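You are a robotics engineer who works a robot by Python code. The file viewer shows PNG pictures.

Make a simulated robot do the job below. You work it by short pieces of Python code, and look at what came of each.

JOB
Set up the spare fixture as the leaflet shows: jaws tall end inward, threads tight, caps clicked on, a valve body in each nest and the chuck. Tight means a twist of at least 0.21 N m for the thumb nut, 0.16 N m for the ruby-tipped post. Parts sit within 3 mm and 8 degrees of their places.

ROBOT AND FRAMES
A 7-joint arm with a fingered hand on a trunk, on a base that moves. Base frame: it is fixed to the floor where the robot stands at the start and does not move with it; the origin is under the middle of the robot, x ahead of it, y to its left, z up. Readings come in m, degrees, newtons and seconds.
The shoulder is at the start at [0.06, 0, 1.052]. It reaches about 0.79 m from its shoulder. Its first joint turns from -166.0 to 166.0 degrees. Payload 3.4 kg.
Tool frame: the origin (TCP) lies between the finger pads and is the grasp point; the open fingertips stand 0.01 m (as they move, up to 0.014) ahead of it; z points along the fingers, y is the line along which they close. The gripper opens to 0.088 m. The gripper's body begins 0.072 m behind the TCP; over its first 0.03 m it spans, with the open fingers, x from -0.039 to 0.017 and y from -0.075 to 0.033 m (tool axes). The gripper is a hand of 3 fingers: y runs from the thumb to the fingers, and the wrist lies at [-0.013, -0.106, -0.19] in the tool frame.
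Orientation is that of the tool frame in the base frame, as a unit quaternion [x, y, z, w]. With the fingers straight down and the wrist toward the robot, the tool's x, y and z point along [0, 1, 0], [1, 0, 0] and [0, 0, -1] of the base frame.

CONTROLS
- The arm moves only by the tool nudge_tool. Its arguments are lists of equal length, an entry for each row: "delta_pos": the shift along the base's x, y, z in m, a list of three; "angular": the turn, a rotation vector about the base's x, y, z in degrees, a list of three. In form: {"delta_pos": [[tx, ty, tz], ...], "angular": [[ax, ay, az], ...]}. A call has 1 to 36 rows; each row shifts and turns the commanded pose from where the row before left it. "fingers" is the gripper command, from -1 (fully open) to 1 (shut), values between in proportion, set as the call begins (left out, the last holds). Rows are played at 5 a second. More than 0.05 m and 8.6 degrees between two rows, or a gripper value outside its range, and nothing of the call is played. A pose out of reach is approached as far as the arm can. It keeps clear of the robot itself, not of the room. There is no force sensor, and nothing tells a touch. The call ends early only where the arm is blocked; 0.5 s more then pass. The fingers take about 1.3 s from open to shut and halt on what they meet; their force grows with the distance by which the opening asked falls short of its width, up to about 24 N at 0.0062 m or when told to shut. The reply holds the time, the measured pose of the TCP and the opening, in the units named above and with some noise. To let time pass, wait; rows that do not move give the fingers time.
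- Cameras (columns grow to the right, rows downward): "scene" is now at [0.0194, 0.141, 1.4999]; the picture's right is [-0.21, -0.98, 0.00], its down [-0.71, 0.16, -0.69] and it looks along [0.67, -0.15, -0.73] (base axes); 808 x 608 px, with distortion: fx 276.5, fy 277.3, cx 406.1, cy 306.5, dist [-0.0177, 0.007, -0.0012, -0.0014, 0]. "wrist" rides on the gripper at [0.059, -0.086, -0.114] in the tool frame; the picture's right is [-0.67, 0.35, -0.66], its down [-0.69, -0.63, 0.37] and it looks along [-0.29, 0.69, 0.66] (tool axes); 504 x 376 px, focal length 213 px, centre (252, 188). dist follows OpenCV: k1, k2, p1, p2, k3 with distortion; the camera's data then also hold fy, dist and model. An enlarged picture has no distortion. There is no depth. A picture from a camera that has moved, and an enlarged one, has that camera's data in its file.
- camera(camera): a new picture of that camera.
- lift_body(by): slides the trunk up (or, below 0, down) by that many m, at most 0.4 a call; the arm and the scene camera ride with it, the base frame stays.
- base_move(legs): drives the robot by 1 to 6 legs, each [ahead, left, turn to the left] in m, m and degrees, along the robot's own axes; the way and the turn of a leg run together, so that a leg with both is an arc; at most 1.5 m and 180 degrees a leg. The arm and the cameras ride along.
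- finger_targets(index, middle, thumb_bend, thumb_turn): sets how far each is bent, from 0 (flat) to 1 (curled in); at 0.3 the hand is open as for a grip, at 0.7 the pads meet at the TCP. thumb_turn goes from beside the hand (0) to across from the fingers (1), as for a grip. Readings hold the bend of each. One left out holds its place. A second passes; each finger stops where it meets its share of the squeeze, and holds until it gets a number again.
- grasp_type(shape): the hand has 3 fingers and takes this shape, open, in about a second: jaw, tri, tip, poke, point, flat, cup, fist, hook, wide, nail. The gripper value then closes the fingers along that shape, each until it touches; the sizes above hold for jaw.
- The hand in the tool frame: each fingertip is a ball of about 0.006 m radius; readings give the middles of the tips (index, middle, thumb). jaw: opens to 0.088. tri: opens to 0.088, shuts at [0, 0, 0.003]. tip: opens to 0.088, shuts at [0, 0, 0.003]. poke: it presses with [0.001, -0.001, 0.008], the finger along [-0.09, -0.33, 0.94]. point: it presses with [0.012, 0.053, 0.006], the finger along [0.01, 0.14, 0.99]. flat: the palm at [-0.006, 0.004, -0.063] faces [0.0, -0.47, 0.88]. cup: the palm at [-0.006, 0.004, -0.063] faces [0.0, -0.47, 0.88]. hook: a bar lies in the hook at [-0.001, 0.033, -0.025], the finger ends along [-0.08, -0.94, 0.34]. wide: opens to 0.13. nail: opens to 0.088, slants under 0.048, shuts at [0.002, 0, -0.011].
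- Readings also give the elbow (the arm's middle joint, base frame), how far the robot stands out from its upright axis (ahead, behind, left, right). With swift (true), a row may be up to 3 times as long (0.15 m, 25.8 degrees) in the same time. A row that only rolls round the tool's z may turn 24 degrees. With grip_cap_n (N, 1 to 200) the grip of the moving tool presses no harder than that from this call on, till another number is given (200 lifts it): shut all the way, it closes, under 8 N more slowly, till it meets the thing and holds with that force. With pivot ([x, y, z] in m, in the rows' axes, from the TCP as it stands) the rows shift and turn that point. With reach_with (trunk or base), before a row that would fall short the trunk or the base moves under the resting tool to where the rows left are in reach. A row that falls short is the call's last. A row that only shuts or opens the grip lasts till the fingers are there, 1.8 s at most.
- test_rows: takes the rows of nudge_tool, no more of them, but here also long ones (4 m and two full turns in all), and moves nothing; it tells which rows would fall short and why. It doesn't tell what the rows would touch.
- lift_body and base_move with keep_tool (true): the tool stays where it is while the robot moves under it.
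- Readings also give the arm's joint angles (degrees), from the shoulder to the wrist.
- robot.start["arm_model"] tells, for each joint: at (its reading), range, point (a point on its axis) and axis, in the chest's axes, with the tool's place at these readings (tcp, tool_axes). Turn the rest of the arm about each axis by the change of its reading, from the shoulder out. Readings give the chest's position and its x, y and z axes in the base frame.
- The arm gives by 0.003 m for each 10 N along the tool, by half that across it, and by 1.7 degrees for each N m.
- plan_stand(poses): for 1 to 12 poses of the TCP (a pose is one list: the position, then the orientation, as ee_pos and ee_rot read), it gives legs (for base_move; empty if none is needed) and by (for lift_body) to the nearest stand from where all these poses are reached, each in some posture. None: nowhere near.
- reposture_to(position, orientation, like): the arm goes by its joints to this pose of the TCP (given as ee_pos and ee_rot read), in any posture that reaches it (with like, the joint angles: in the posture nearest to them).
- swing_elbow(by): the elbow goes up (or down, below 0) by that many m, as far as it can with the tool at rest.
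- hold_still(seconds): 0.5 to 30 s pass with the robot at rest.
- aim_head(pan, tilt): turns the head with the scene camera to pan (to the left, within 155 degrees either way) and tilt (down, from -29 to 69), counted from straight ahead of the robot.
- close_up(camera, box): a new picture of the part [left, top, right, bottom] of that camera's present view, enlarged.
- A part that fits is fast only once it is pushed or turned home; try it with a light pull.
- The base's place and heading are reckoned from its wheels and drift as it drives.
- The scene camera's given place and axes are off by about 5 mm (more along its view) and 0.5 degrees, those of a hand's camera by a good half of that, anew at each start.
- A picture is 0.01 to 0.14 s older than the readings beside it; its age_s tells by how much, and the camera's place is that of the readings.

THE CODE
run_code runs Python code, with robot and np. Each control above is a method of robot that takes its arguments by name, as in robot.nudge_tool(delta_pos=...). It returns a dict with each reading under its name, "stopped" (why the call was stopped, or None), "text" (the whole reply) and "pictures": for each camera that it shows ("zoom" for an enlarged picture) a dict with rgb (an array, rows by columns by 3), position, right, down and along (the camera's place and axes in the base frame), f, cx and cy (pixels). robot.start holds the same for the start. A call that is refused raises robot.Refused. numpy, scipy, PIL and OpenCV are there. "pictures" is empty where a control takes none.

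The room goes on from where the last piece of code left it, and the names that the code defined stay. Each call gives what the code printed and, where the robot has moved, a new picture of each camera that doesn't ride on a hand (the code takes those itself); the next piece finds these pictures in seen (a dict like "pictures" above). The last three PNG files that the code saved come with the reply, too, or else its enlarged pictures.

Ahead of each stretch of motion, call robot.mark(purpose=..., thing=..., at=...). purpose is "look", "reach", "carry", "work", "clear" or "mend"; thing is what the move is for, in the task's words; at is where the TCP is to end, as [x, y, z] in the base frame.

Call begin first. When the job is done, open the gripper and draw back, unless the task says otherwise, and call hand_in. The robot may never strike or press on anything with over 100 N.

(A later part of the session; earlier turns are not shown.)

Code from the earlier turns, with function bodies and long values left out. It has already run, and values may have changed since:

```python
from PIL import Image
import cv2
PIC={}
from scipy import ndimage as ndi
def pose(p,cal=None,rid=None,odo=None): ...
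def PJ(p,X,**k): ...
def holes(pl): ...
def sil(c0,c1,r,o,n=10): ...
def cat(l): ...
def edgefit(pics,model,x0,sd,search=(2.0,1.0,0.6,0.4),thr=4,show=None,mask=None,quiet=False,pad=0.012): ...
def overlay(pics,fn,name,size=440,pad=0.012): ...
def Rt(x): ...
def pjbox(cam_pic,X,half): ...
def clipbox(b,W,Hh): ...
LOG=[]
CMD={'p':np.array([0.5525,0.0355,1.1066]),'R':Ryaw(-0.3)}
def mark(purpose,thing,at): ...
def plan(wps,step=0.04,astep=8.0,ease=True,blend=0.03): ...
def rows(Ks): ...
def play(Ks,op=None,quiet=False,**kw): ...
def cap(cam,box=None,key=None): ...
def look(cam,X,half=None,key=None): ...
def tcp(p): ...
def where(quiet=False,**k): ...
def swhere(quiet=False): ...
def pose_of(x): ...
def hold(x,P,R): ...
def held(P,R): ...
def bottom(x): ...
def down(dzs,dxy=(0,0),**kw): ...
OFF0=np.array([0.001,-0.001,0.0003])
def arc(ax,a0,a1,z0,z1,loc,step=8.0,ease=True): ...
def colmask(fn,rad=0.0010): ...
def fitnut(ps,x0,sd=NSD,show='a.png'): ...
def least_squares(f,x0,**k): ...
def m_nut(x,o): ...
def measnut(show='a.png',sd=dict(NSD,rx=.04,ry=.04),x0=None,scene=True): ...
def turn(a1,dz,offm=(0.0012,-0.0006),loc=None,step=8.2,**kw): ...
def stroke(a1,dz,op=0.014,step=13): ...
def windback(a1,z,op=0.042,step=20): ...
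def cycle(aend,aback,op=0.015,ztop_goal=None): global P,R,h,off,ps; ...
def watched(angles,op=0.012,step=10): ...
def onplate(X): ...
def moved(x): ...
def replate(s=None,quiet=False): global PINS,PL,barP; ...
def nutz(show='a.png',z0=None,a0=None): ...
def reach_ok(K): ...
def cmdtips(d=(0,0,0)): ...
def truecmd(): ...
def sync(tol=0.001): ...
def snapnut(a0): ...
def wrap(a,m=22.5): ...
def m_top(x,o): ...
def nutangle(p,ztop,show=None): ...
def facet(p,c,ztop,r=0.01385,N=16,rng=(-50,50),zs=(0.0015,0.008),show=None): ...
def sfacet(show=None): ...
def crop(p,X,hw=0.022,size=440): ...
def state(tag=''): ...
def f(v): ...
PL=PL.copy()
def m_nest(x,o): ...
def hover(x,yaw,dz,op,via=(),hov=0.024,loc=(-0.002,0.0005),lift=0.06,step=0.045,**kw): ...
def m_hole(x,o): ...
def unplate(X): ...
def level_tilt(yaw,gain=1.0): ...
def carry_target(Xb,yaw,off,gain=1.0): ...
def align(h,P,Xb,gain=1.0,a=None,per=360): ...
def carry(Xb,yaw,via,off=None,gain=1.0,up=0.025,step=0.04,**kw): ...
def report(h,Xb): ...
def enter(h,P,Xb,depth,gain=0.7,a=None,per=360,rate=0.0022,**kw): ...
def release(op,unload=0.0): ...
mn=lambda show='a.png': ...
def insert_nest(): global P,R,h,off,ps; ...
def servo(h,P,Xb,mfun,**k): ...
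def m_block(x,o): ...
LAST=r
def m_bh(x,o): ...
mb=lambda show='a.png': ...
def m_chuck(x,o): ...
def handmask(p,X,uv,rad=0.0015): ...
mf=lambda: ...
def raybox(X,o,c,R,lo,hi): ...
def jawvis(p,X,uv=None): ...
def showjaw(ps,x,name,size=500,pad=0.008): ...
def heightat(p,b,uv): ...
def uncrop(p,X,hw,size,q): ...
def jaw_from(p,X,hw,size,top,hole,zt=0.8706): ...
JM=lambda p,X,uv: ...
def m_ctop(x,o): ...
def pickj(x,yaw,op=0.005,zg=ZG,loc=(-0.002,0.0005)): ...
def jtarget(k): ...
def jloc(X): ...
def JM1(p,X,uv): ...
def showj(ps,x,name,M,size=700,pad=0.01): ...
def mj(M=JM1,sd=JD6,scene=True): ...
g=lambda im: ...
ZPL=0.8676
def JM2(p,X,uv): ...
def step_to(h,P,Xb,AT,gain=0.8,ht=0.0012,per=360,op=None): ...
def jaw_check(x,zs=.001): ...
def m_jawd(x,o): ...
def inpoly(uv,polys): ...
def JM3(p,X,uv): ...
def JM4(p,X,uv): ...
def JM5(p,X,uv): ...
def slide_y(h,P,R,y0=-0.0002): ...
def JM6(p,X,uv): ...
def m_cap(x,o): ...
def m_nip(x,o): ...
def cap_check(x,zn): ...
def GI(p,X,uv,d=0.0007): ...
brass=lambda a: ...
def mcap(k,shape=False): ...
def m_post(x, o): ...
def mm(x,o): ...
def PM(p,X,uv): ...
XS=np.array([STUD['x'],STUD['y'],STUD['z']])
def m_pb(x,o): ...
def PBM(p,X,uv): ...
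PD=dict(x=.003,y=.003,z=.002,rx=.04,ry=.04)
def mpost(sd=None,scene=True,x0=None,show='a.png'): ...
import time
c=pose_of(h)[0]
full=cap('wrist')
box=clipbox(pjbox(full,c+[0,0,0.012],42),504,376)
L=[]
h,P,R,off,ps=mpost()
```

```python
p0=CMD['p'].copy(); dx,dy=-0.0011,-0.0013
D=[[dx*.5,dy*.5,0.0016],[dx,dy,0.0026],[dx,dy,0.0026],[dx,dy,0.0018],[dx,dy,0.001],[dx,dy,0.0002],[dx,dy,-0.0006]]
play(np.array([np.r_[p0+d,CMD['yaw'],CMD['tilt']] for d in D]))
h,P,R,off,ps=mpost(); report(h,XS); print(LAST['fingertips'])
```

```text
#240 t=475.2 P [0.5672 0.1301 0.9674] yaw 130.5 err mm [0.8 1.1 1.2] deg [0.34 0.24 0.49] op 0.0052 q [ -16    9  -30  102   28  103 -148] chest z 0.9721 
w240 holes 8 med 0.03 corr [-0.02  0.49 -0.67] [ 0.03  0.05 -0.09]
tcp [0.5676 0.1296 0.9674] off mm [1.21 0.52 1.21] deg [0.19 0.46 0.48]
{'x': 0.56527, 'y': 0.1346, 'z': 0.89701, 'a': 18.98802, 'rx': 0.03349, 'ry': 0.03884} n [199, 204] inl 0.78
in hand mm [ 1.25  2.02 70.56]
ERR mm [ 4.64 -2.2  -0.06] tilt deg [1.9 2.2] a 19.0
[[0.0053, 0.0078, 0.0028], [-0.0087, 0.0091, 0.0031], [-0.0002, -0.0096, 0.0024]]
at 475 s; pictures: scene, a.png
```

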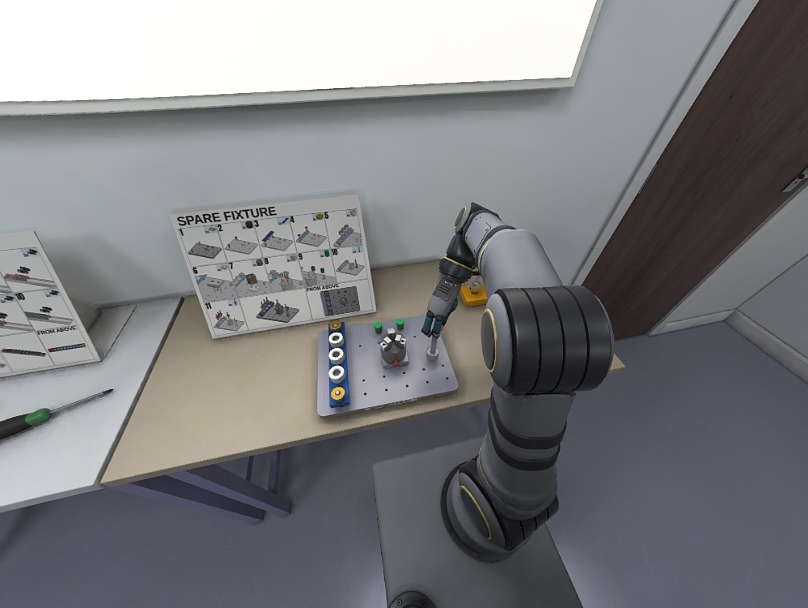

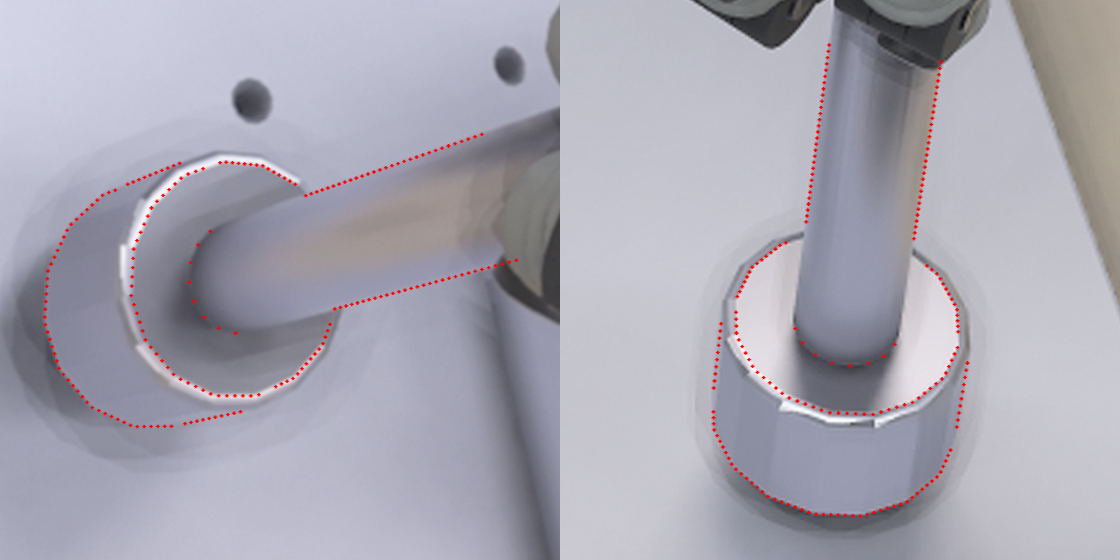

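```python
T=[]
for n in range(231,241):
    im=PIC['w%d'%n]['rgb'][170:290,190:310]; T.append(cv2.resize(g(im),None,fx=2.6,fy=2.6,interpolation=cv2.INTER_CUBIC))
    for k in range(0,312,52): T[-1][k,::4]=(255,0,0); T[-1][::4,k]=(255,0,0)
Image.fromarray(np.vstack([np.hstack(T[:5]),np.hstack(T[5:])])).save('a.png')
for e in LOG[-11:]: print(e['n'],e['r']['bend'],e['r']['opening'])
```

```text
230 [0.67, 0.69, 0.67, 1.0] 0.0073
231 [0.68, 0.69, 0.67, 1.0] 0.0067
232 [0.67, 0.68, 0.67, 1.0] 0.0061
233 [0.68, 0.68, 0.67, 1.0] 0.006
234 [0.68, 0.67, 0.68, 1.0] 0.0054
235 [0.67, 0.68, 0.68, 1.0] 0.0048
236 [0.69, 0.68, 0.67, 1.0] 0.0073
237 [0.68, 0.68, 0.67, 1.0] 0.0065
238 [0.69, 0.67, 0.67, 1.0] 0.0065
239 [0.69, 0.68, 0.67, 1.0] 0.0075
240 [0.69, 0.68, 0.68, 1.0] 0.0052
at 475 s; pictures: a.png
```

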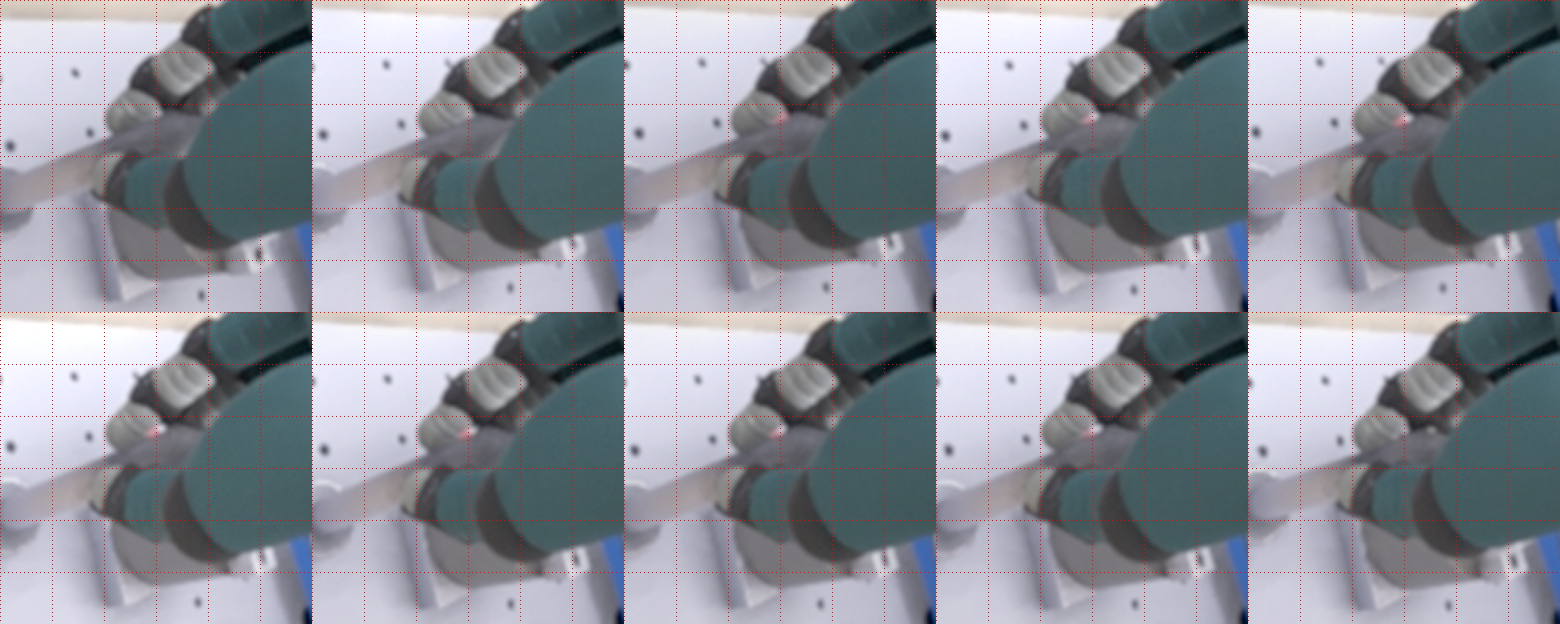

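```python
print(np.round(holes(PL)[:,:2],3).tolist())
p0=CMD['p'].copy(); tl=CMD['tilt'].copy()
mark('mend','ruby-tipped post',[p0[0]-0.030,p0[1],0.957])
K=plan([(p0+[-0.003,0,0.006],None),(p0+[-0.030,0.0,0.005],None),(p0+[-0.030,0.0,-0.005],None)],step=0.008,blend=0.004)
K=np.vstack([K,K[-1]-[0,0,0.003,0,0,0],K[-1]-[0,0,0.0055,0,0,0]]); print(len(K))
play(K)
h,P,R,off,ps=mpost(); print(bottom(h),np.degrees([h['rx'],h['ry']])); print(LAST['fingertips'])
```

```text
[[0.512, 0.297], [0.511, 0.252], [0.51, 0.207], [0.509, 0.162], [0.508, 0.117], [0.544, 0.296], [0.543, 0.251], [0.542, 0.206], [0.541, 0.161], [0.54, 0.116], [0.637, 0.294], [0.636, 0.249], [0.635, 0.204], [0.634, 0.159], [0.633, 0.114]]
9
#241 t=477.6 P [0.5366 0.1301 0.9568] yaw 130.5 err mm [0.1 1.  1.1] deg [0.34 0.24 0.49] op 0.007 q [ -16    3  -29  110   25   99 -148] chest z 0.9721 
w241 holes 4 med 0.04 corr [ 0.57  0.51 -0.83] [-0.02 -0.    0.01]
tcp [0.5366 0.1294 0.9567] off mm [0.15 0.39 1.  ] deg [0.31 0.43 0.48]
{'x': 0.53781, 'y': 0.13366, 'z': 0.88589, 'a': 20.80967, 'rx': 0.01173, 'ry': -0.01151} n [199, 202] inl 0.77
in hand mm [-0.83 -1.04 70.91]
[0.538  0.1339 0.8672] [ 0.6719 -0.6592]
[[0.0049, 0.0089, 0.0031], [-0.0094, 0.0101, 0.003], [-0.0011, -0.0092, 0.0011]]
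at 478 s; pictures: scene, a.png
```

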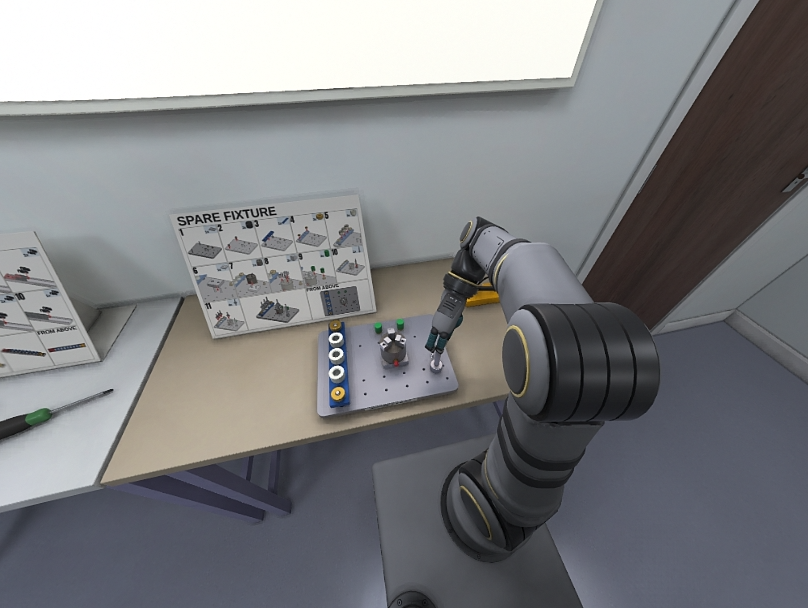

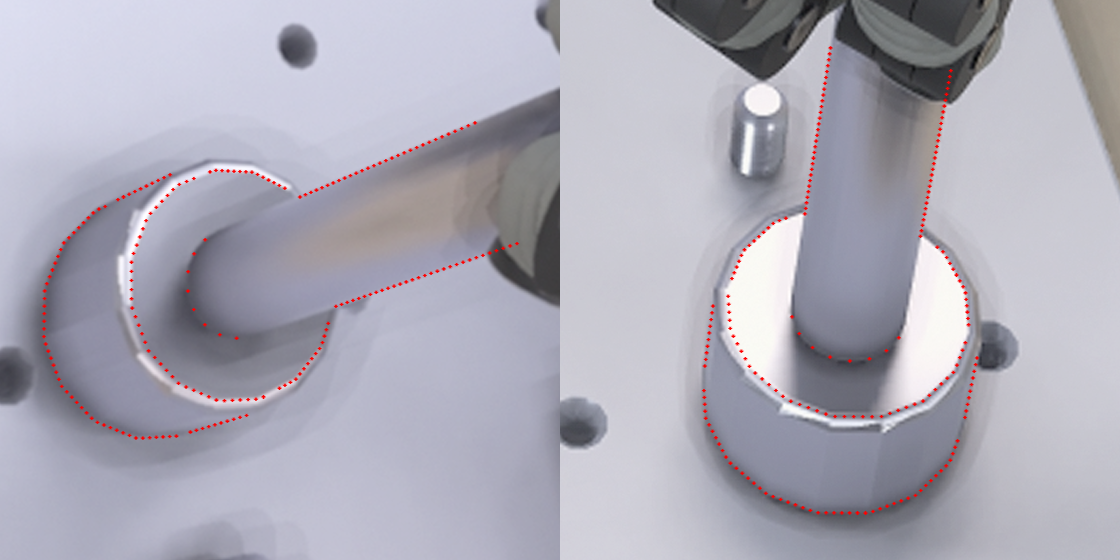

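```python
def tpose(ax,z,yaw,th=30.,lh=0.0005,ly=0.001):
    a=np.radians(yaw); yh=np.array([np.cos(a),np.sin(a)]); xh=np.array([-np.sin(a),np.cos(a)])
    q=np.array(ax[:2])-lh*xh-ly*yh; return np.r_[q,z,yaw,th*yh]
ZB=0.8836; ax=np.array([0.538,0.1339])-OFF0[:2]*[0.5,0]
k0=np.r_[CMD['p'],CMD['yaw'],CMD['tilt']]
us=[0.08,0.24,0.42,0.60,0.76,0.90,1.0]; Ks=[]
for u in us:
    k=tpose(ax,k0[2]-0.012*u*u,k0[3]+(85-k0[3])*u,30*u,lh=0.0005,ly=0.001); k[4:]+=k0[4:]*(1-u); Ks.append(k)
for z in(0.932,0.915,0.899,0.889,ZB+0.001): Ks.append(tpose(ax,z,85))
Ks=np.array(Ks); dp,an=rows(Ks); print(np.round(np.linalg.norm(an,axis=1),1))
fut=np.array([tpose(XS,0.895,85)]+[tpose(XS,0.889,y) for y in np.arange(80,-6,-7)])
dp,an=rows(np.vstack([Ks,fut])); print(robot.test_rows(delta_pos=dp,angular=an)['text'][:700])
```

```text
[ 4.5  8.9 10.   9.9  8.7  7.6  5.4  0.   0.   0.   0.   0. ]
would fall short: row 26 (row 26: joint 4 at its end (1 is at the shoulder); short by 0.003 m and 9.0 degrees; the last pose is in reach with the trunk moved by -0.1 m; with reach_with the robot looks for a place from which the rows are in reach)
fingertips at the last pose, as now bent (base frame): [[0.591, -0.063, 0.888], [0.587, -0.074, 0.881], [0.572, -0.061, 0.886]]
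at 478 s; pictures: scene
```

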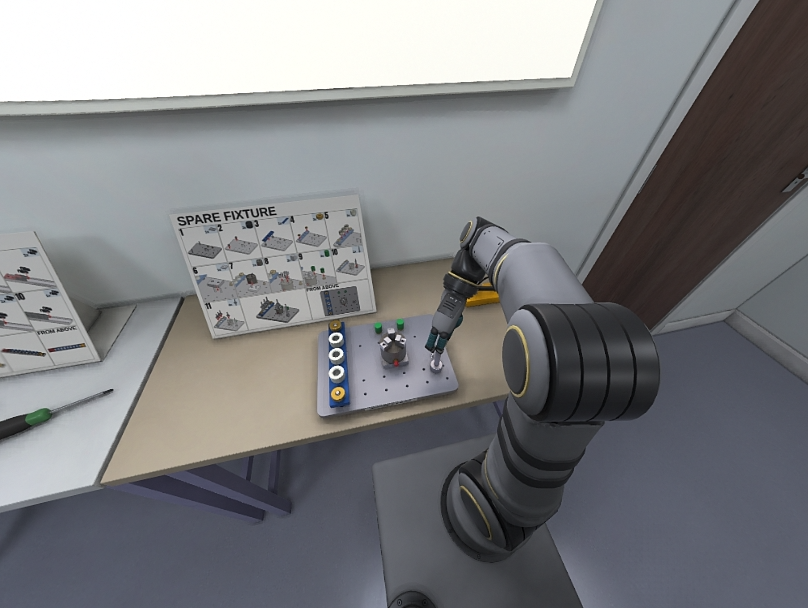

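```python
mark('mend','ruby-tipped post',[ax[0],ax[1],ZB])
play(np.array([k0+[0,0,0.0005,0,0,0]]*3),op=0.046)
P,R,off=where(True); pw=look('wrist',[0.538,0.134,0.90],half=42); swhere(True); sc=look('scene',[0.538,0.134,0.90],half=17)
PBs=dict(h,h=0.0181,rx=0,ry=0,ch=0.0012)
PBs=edgefit([pw,sc],m_pb,PBs,dict(x=.003,y=.003,z=.001,a=4),search=(2,1,.5,.3),thr=1.5,mask=PBM); overlay([pw,sc],lambda o:m_pb(PBs,o)[0],'b.png',pad=.005,size=500)
if np.hypot(PBs['x']-0.538,PBs['y']-0.1339)<0.003:
    ax=np.array([PBs['x'],PBs['y']])-[0.0005,0]
    k0=np.r_[CMD['p'],CMD['yaw'],CMD['tilt']]; Ks=[]
    for u in [0.07,0.21,0.355,0.50,0.645,0.79,0.925,1.0]:
        k=tpose(ax,k0[2]-0.012*u*u,k0[3]+(85-k0[3])*u,30*u); k[4:]+=k0[4:]*(1-u); Ks.append(k)
    for z in(0.932,0.915,0.899,0.889,ZB+0.0005): Ks.append(tpose(ax,z,85))
    play(np.array(Ks)); sync(); print(LAST['fingertips'])
    P,R,off=where(); swhere(); pw=look('wrist',[0.538,0.134,0.885],half=50); sc=look('scene',[0.538,0.134,0.92],half=38)
    tips=np.array(LAST['fingertips'])@R.T+P; print(tips-[PBs['x'],PBs['y'],ZPL])
    overlay([pw,sc],lambda o:np.vstack([m_pb(PBs,o)[0],tips]),'a.png',pad=.04,size=760)
```

```text
#242 t=479.6 P [0.5367 0.1297 0.9567] yaw 130.5 err mm [0.3 0.6 0.5] deg [0.34 0.24 0.49] op 0.0451 q [ -16    3  -29  110   25  100 -148] chest z 0.9721 
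{'x': 0.5365, 'y': 0.13416, 'z': 0.88557, 'a': 25.98101} n [204, 191] inl 0.59
#243 t=482.7 P [0.5371 0.1332 0.8832] yaw 84.9 err mm [ 0.7  0.1 -0.9] deg [ 0.34  0.05 -0.09] op 0.0451 q [ -16   20  -36  113   39   93 -111] chest z 0.9724 
[[0.0048, 0.0292, 0.0034], [-0.0096, 0.0291, 0.0022], [0.0003, -0.0302, 0.0015]]
w243 holes 4 med 0.05 corr [ 0.55 -0.74  0.26] [ 0.06 -0.01  0.09]
tcp [0.5374 0.1318 0.8823] off mm [ 0.97 -1.3  -1.81] deg [ 0.47  0.05 -0.06]
s243 holes 9 med 0.02 corr [ 0.49 -0.19  0.29] [ 0.01  0.03 -0.  ]
[[-0.0024  0.0273  0.0144]
 [ 0.0106  0.0261  0.0082]
 [-0.0028 -0.0323  0.0133]]
at 483 s; pictures: scene, b.png, a.png
```

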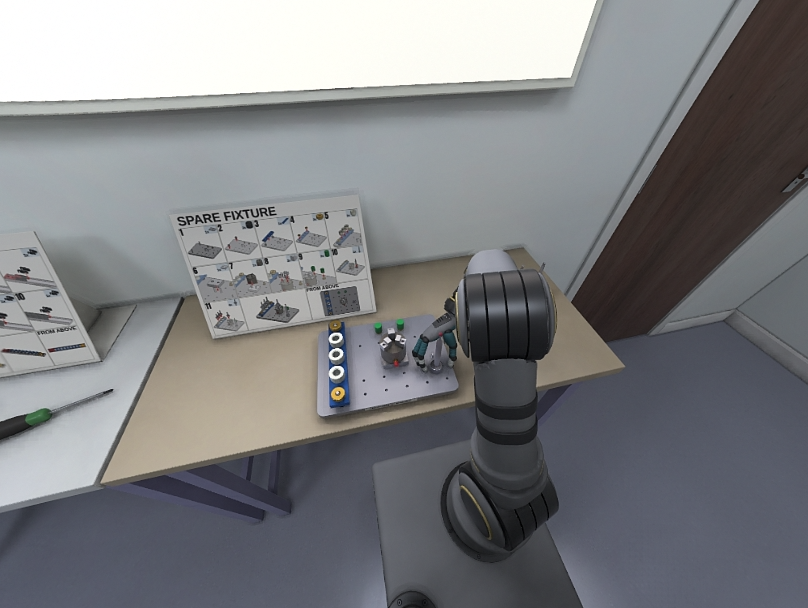

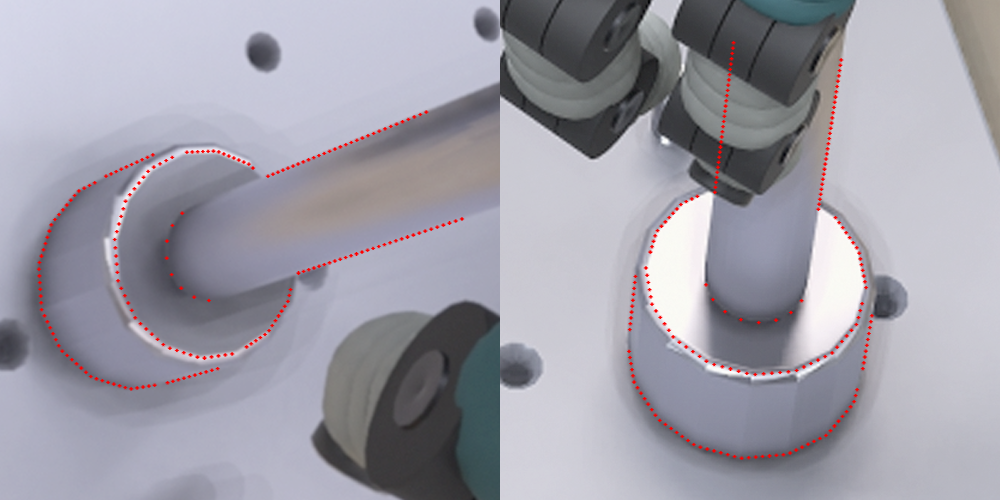

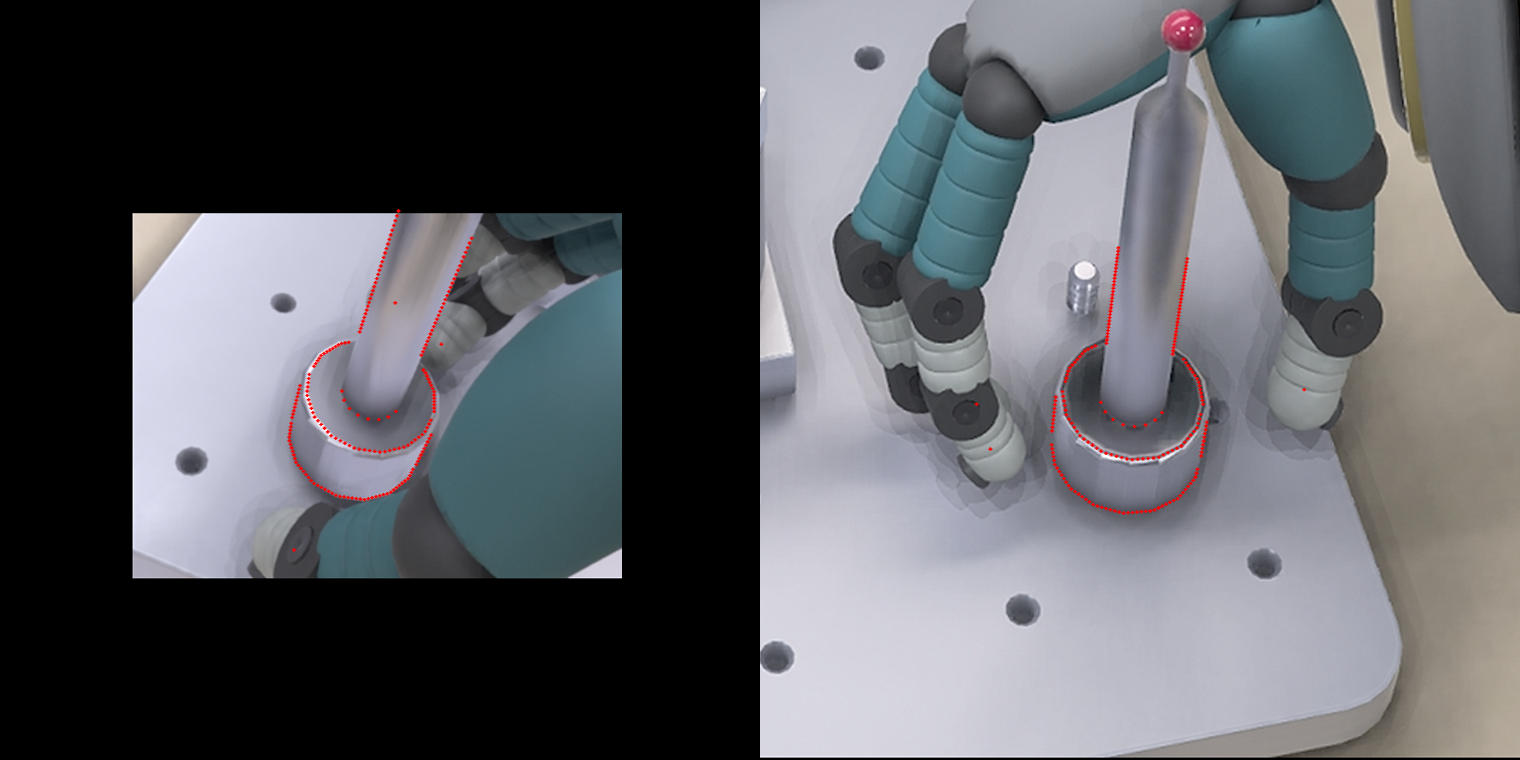

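```python
k=np.r_[CMD['p']+[0,0.0008,0.0003],CMD['yaw'],CMD['tilt']]
play(np.array([k]*5),op=0.018); print(LAST['fingertips'])
def PBM2(p,X,uv):
    a=p['rgb'].astype(float); pad=(a[...,1]>a[...,2]-1)&(a[...,1]>a[...,0]+1.5)|(a.max(2)<75)
    pad=cv2.morphologyEx(pad.astype(np.uint8),cv2.MORPH_OPEN,np.ones((7,7),np.uint8)); k=max(2,int(0.0007*p['f']/np.linalg.norm(X.mean(0)-pose(p)[0])))
    pad=cv2.dilate(pad,np.ones((2*k+1,2*k+1),np.uint8)); i=np.clip(np.round(uv).astype(int),0,[pad.shape[1]-1,pad.shape[0]-1])
    return (pad[i[:,1],i[:,0]]==0)&handmask(p,X,uv)
def mpost(x0=None,sd=PD,show='a.png',wide=(2,1)):
    P,R,off=where(); x0=x0 or held(P,R); c=pose_of(x0)[0]; ps=[look('wrist',c+[0,0,0.008],half=45)]
    swhere(True); ps.append(look('scene',c+[0,0,0.014],half=17))
    h=edgefit(ps,m_pb,x0,sd,search=wide,thr=2,mask=PBM2,quiet=True)
    h=edgefit(ps,m_pb,h,dict(sd,a=4),search=(.8,.5,.3),thr=1.5,mask=PBM2); hold(h,P,R)
    def fn(o):
        X=m_pb(h,o)[0]; p=min(ps,key=lambda p:np.linalg.norm(pose(p)[0]-o)); return X[PBM2(p,X,PJ(p,X))]
    overlay(ps,fn,show,pad=.008,size=560); return h,P,R,off,ps
h,P,R,off,ps=mpost(PBs); print(bottom(h))
```

```text
#244 t=484.5 P [0.5369 0.1328 0.8845] yaw 84.9 err mm [ 0.4 -1.1  0.1] deg [ 0.46 -0.05 -0.13] op 0.0233 q [ -16   20  -36  113   39   93 -110] chest z 0.9724 
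[[0.0045, 0.0168, 0.0027], [-0.0092, 0.016, 0.0009], [0.0021, -0.0167, 0.0015]]
w244 holes 5 med 0.02 corr [-0.02 -0.41 -0.5 ] [ 0.01  0.08 -0.11]
tcp [0.5372 0.1327 0.8831] off mm [ 0.84 -1.23 -1.27] deg [ 0.4  -0.01 -0.02]
{'x': 0.53757, 'y': 0.13413, 'z': 0.88468, 'a': 28.15558, 'rx': 0.00517, 'ry': 0.00158} n [110, 130] inl 0.61
in hand mm [ 0.6   1.48 -1.42]
[0.5375 0.1342 0.8666]
at 485 s; pictures: scene, a.png
```

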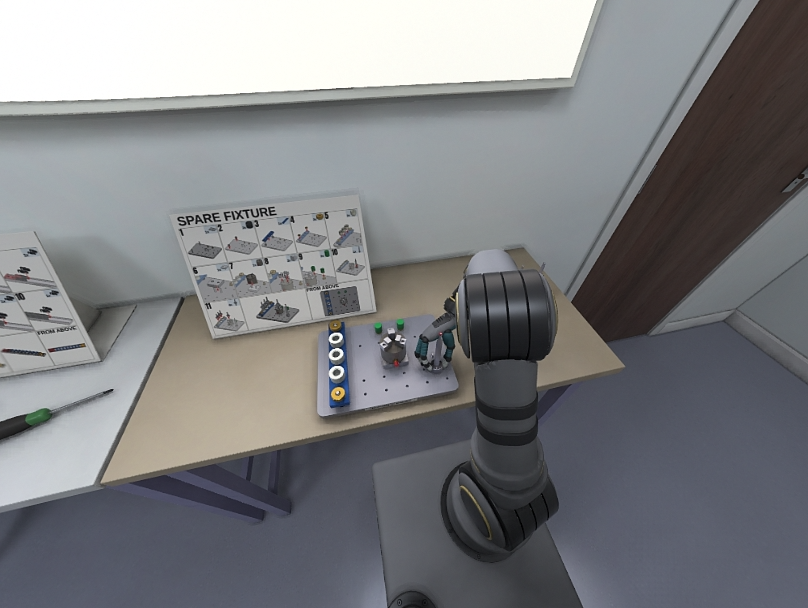

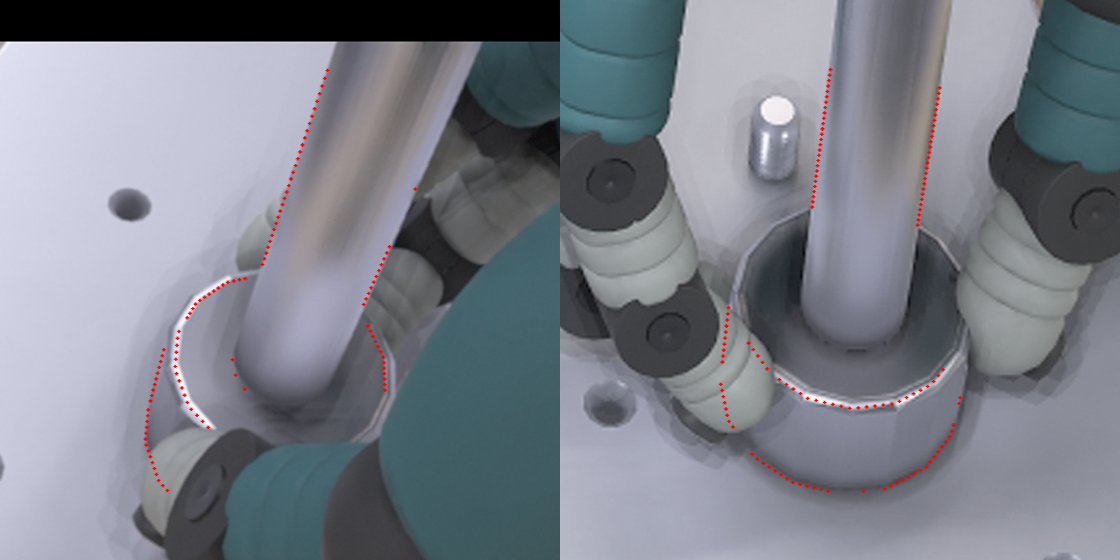

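```python
def m_sh(x,o):
    c,R=pose_of(x); z=R[:,2]; q=c+z*(0.1273-0.0181); d=(o-q)/np.linalg.norm(o-q); e1=np.cross(d,z); e1/=np.linalg.norm(e1); Rs=np.stack([e1,np.cross(d,e1),d],1)
    a=np.linspace(0,2*np.pi,24,endpoint=False); ball=(q+np.stack([np.cos(a),np.sin(a),0*a],1)@Rs.T*0.0033,np.stack([-np.sin(a),np.cos(a),0*a],1)@Rs.T)
    return cat([sil(c-z*0.004,c+z*0.088,x['rs'],o,50),ball])
def msh(x0=None,zs=0.0003,show='a.png'):
    P,R,off=where(); x0=x0 or held(P,R); c=pose_of(x0)[0]; swhere(True)
    ps=[look('wrist',c+[0,0,0.03],half=70),look('scene',c+[0,0,0.05],half=27)]
    sd=dict(x=.003,y=.003,z=zs,rx=.04,ry=.04)
    h=edgefit(ps,m_sh,x0,sd,search=(2.5,1.5),thr=2,quiet=True)
    h=edgefit(ps,m_sh,h,sd,search=(.8,.5,.3),thr=1.5); hold(h,P,R)
    overlay(ps,lambda o:np.vstack([m_sh(h,o)[0],m_pb(h,o)[0][60:]]),show,pad=.006,size=700); return h,P,R,off,ps
h,P,R,off,ps=msh(dict(h,z=0.8857),zs=0.0002); print(bottom(h))
```

```text
w244 holes 5 med 0.02 corr [-0.05 -0.41 -0.48] [ 0.01  0.08 -0.12]
tcp [0.5372 0.1327 0.8831] off mm [ 0.83 -1.24 -1.26] deg [ 0.4  -0.01 -0.02]
{'x': 0.53783, 'y': 0.13373, 'z': 0.88658, 'rx': -0.00388, 'ry': -0.00338} n [99, 124] inl 0.76
in hand mm [ 1.28  1.12 -3.22]
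[0.5379 0.1337 0.8685]
at 485 s; pictures: a.png
```

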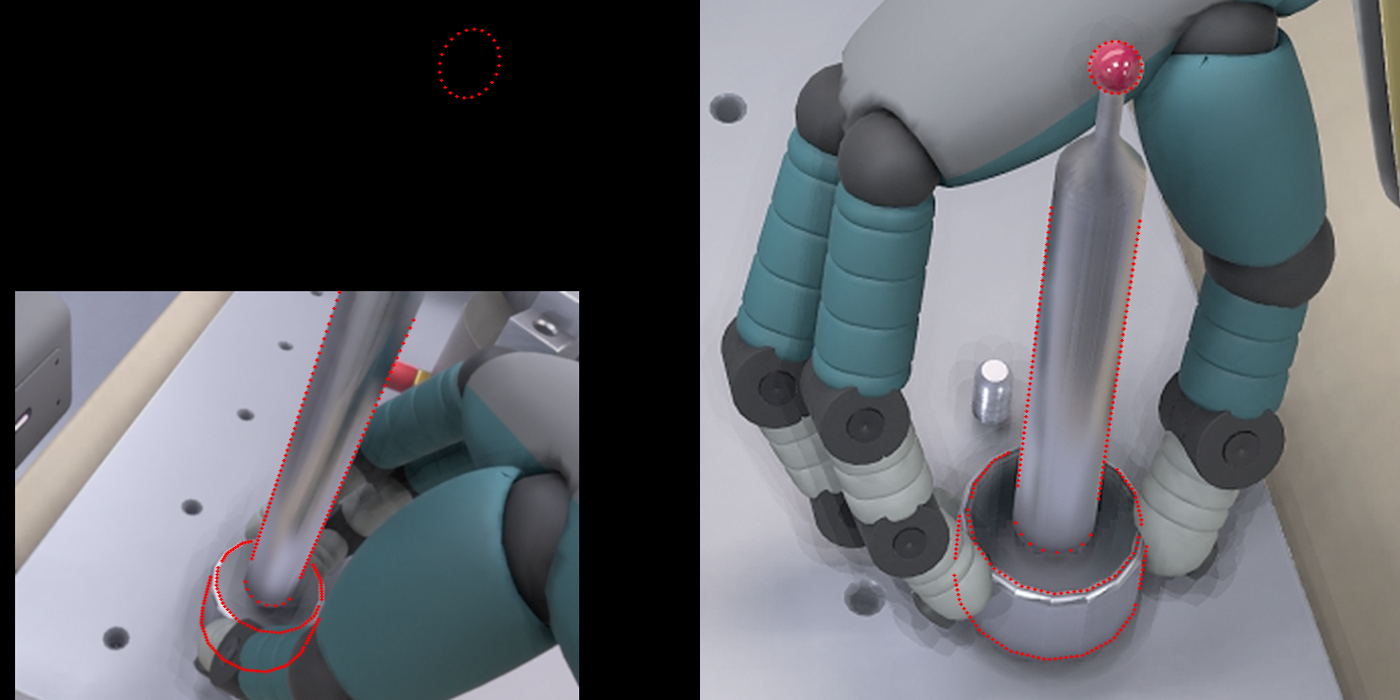

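```python
def m_sh(x,o):
    c,R=pose_of(x); z=R[:,2]; q=c+z*0.1101; d=(o-q)/np.linalg.norm(o-q); e1=np.cross(d,z); e1/=np.linalg.norm(e1); Rs=np.stack([e1,np.cross(d,e1),d],1)
    a=np.linspace(0,2*np.pi,24,endpoint=False); ball=(q+np.stack([np.cos(a),np.sin(a),0*a],1)@Rs.T*0.0033,np.stack([-np.sin(a),np.cos(a),0*a],1)@Rs.T)
    return cat([sil(c-z*0.004,c+z*0.088,x['rs'],o,50),ball])
h['z']=0.8857; hold(h,P,R); XS[2]=0.8785
d=XS+[0,0,0.0025]-bottom(h); p0=CMD['p'].copy(); print(d)
mark('carry','ruby-tipped post',p0+d)
K=plan([(p0+[0.001,0,0.018],None),(p0+[d[0]-0.002,d[1],0.018],None),(p0+d-[0,0,0.001],None)],step=0.011,blend=0.005); print(len(K))
play(K); print(LAST['fingertips'])
h,P,R,off,ps=msh(zs=0.001); report(h,XS)
```

```text
in hand mm [ 0.84  1.11 -2.46]
[ 0.0313 -0.0006  0.0134]
6
#245 t=486.3 P [0.5684 0.1325 0.8966] yaw 84.9 err mm [ 0.7 -0.8 -0.2] deg [ 0.45  0.06 -0.12] op 0.021 q [ -14   24  -34  104   41   97 -108] chest z 0.9724 
[[0.0043, 0.0165, 0.0027], [-0.0089, 0.0162, 0.0028], [-0.0001, -0.0167, 0.0016]]
w245 holes 9 med 0.02 corr [ 0.47 -0.69  0.02] [-0.01  0.03 -0.03]
tcp [0.5691 0.1322 0.8962] off mm [ 1.44 -1.11 -0.62] deg [ 0.42  0.07 -0.  ]
{'x': 0.57062, 'y': 0.13237, 'z': 0.89633, 'rx': 0.01465, 'ry': 0.01347} n [100, 115] inl 0.73
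in hand mm [-1.18  0.32 -0.86]
ERR mm [-1.18  0.39  0.27] tilt deg [0.8 0.8] a 28.2
at 486 s; pictures: scene, a.png
```

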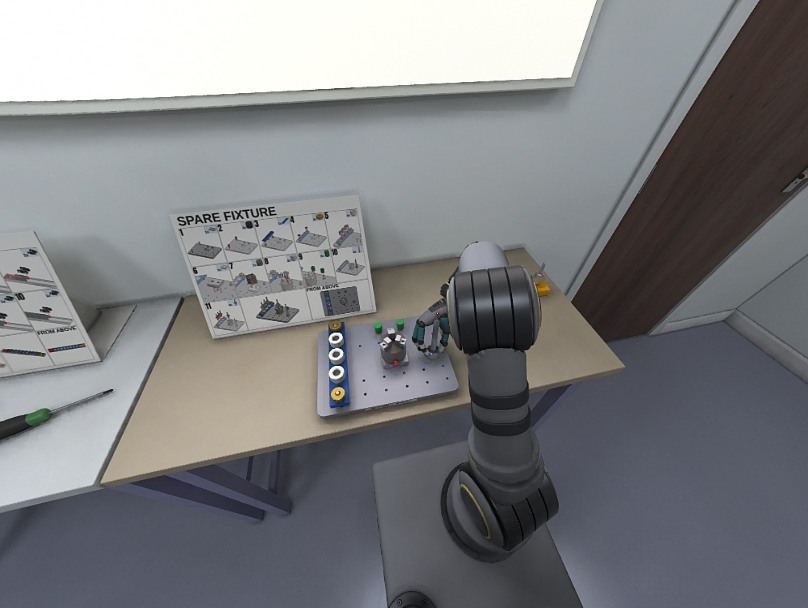

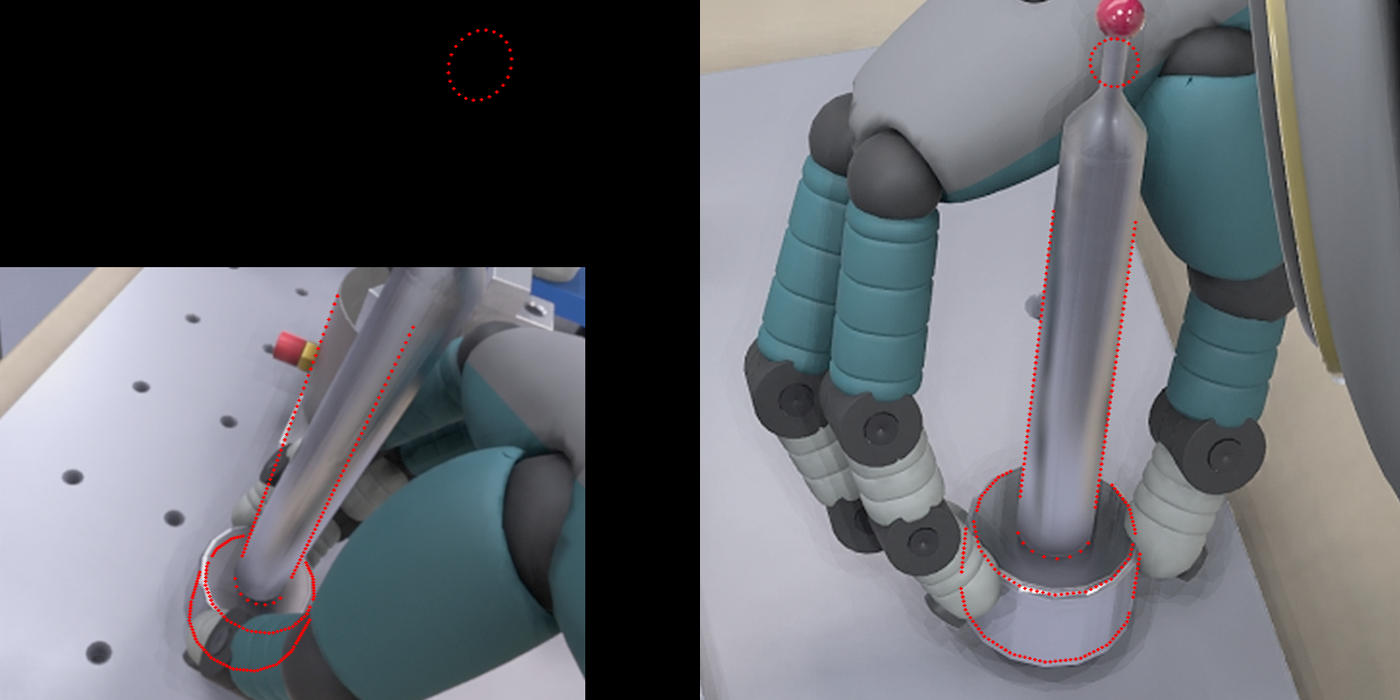

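```python
def msh(x0=None,zs=0.001,show='a.png',starts=((0,0),(0,.04),(0,-.04),(0,.08))):
    P,R,off=where(); x0=x0 or held(P,R); c=pose_of(x0)[0]; swhere(True)
    ps=[look('wrist',c+[0,0,0.03],half=70),look('scene',c+[0,0,0.056],half=30)]
    # start from the ruby as seen by the head camera
    a=ps[1]['rgb'].astype(float); m=(a[...,0]>a[...,1]*1.7+15)&(a[...,0]>a[...,2]*1.3+5); uv0=PJ(ps[1],c+Rt(x0)[:,2]*0.1101)
    lab,n=ndi.label(ndi.binary_fill_holes(ndi.binary_closing(m,iterations=2))); cs=[np.array(ndi.center_of_mass(lab==i+1))[::-1] for i in range(n) if (lab==i+1).sum()>60]
    if cs:
        uv=min(cs,key=lambda q:np.linalg.norm(q-uv0))
        so=least_squares(lambda v:PJ(ps[1],c+Rt(dict(rx=v[0],ry=v[1]))[:,2]*0.1101)-uv,[x0.get('rx',0),x0.get('ry',0)]); x0=dict(x0,rx=so.x[0],ry=so.x[1])
    sd=dict(x=.003,y=.003,z=zs,rx=.04,ry=.04)
    h=edgefit(ps,m_sh,x0,sd,search=(2.5,1.5),thr=2,quiet=True)
    h=edgefit(ps,m_sh,h,sd,search=(.8,.5,.3),thr=1.5); hold(h,P,R)
    overlay(ps,lambda o:np.vstack([m_sh(h,o)[0],m_pb(h,o)[0][60:]]),show,pad=.006,size=700); return h,P,R,off,ps
h,P,R,off,ps=msh(dict(h,x=0.5698,y=0.133,z=0.898)); report(h,XS)
```

```text
w245 holes 8 med 0.03 corr [ 0.45 -0.69  0.04] [-0.01  0.03 -0.04]
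tcp [0.5691 0.1322 0.8962] off mm [ 1.44 -1.12 -0.6 ] deg [ 0.42  0.07 -0.01]
{'x': 0.56972, 'y': 0.13269, 'z': 0.89707, 'rx': 0.04764, 'ry': 0.0935} n [100, 124] inl 0.72
in hand mm [-0.02  0.57 -1.02]
ERR mm [ 1.16 -0.52 -0.57] tilt deg [2.7 5.4] a 28.2
at 486 s; pictures: a.png
```

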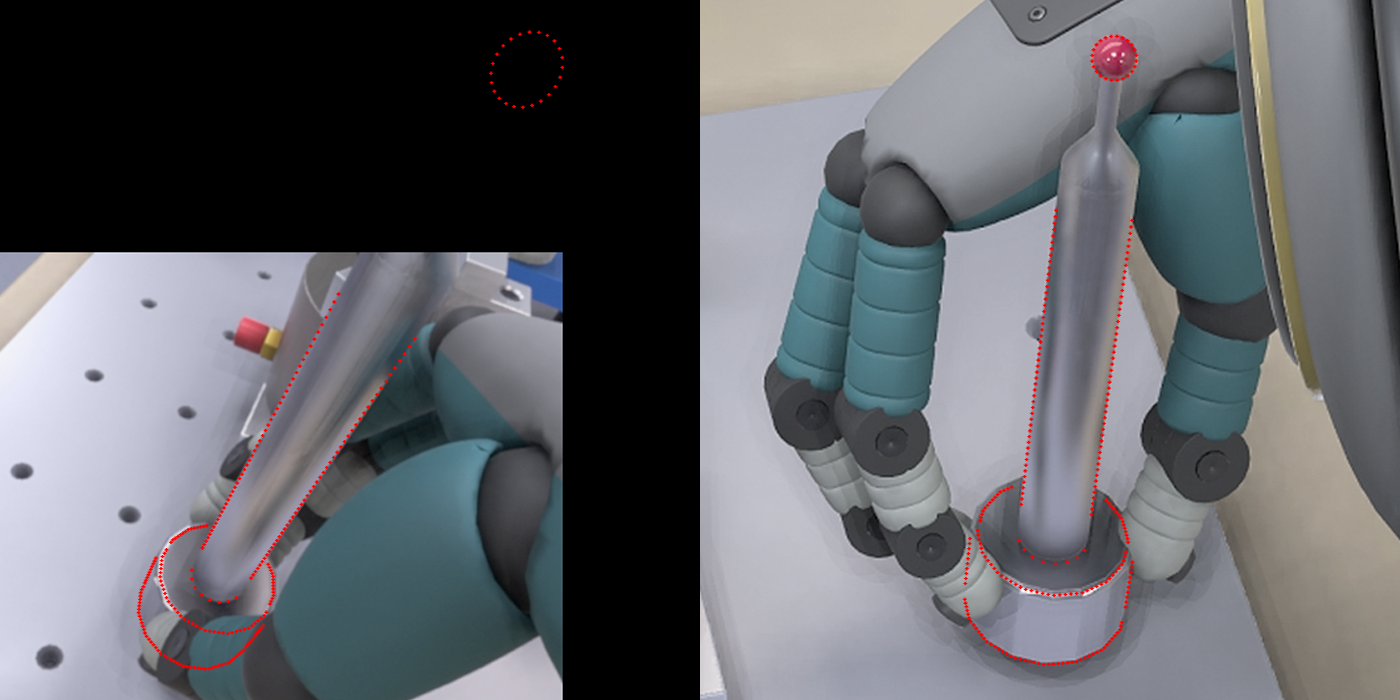

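```python
p,y,t=align(h,P,XS+[0,0,0.0012],0.85,None,360); e=XS-bottom(h); p[:2]-=0.25*e[:2]
k1=np.r_[p,y,t]; k0=np.r_[CMD['p'],CMD['yaw'],CMD['tilt']]
play(np.array([k0+(k1-k0)*s for s in(0.5,1)])); print(LAST['fingertips'])
h,P,R,off,ps=msh(); report(h,XS)
```

```text
align d mm [-0.21  0.17  0.71] tilt [-2.32 -4.55] dyaw 0.00
#246 t=487.2 P [0.5663 0.1344 0.898 ] yaw 85.6 err mm [-0.9  0.9  0.5] deg [0.46 0.13 0.14] op 0.0215 q [ -16   20  -35  107   39   92 -108] chest z 0.9724 
[[0.0043, 0.0165, 0.0027], [-0.0089, 0.0162, 0.0028], [-0.0001, -0.0167, 0.0016]]
w246 holes 10 med 0.04 corr [ 1.03 -0.15 -0.57] [ 0.05  0.07 -0.07]
tcp [0.5682 0.1328 0.8966] off mm [ 0.96 -0.75 -0.9 ] deg [0.65 0.12 0.05]
{'x': 0.56871, 'y': 0.13326, 'z': 0.89726, 'rx': 0.01329, 'ry': -0.01062} n [100, 124] inl 0.71
in hand mm [-0.17  0.44 -0.81]
ERR mm [ 0.29 -0.47 -0.66] tilt deg [ 0.8 -0.6] a 28.7
at 487 s; pictures: scene, a.png
```

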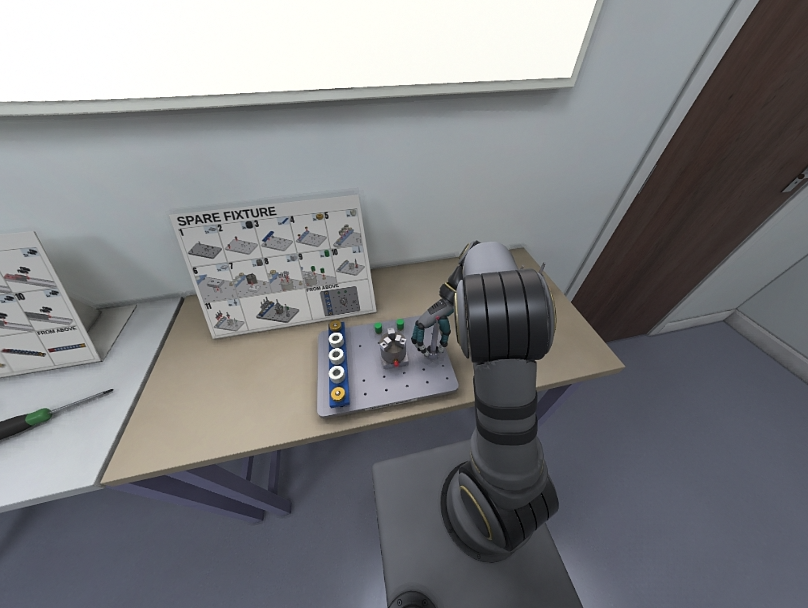

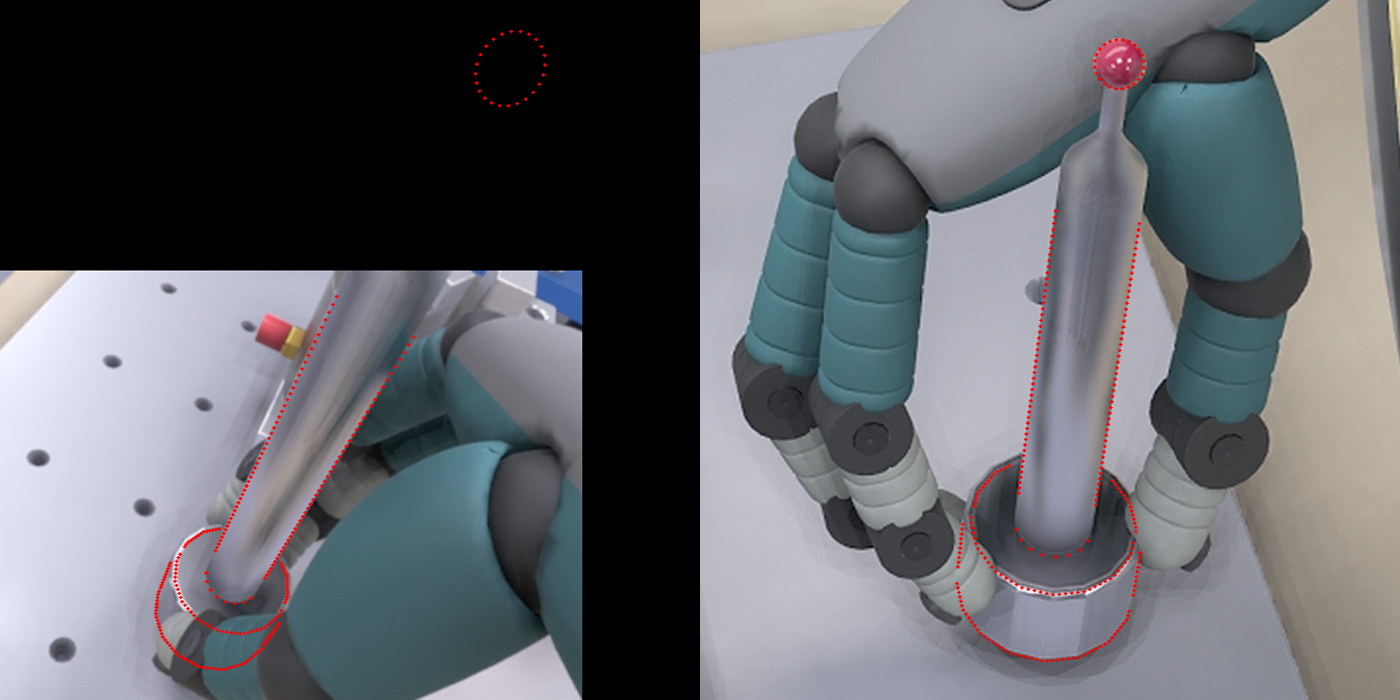

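```python
down([0.001,0.0025,0.0042,0.006],dxy=(0.0002,-0.0003)); print(LAST['fingertips'])
h,P,R,off,ps=msh(); report(h,XS)
```

```text
#247 t=488.6 P [0.5683 0.1342 0.8913] yaw 85.5 err mm [ 0.9  0.9 -0.2] deg [0.34 0.   0.05] op 0.0203 q [ -16   21  -34  107   39   91 -109] chest z 0.9724 
[[0.0043, 0.0165, 0.0027], [-0.0089, 0.0162, 0.0028], [-0.0001, -0.0167, 0.0016]]
w247 holes 9 med 0.05 corr [ 0.48 -0.3  -1.36] [ 0.05  0.01 -0.02]
tcp [0.5687 0.1331 0.8908] off mm [ 1.27 -0.19 -0.7 ] deg [0.5  0.04 0.07]
{'x': 0.56941, 'y': 0.13319, 'z': 0.89126, 'rx': 0.00413, 'ry': 0.00733} n [100, 124] inl 0.67
in hand mm [-0.46  0.13 -0.72]
ERR mm [-0.09 -0.24  5.34] tilt deg [0.2 0.4] a 28.7
at 489 s; pictures: scene, a.png
```

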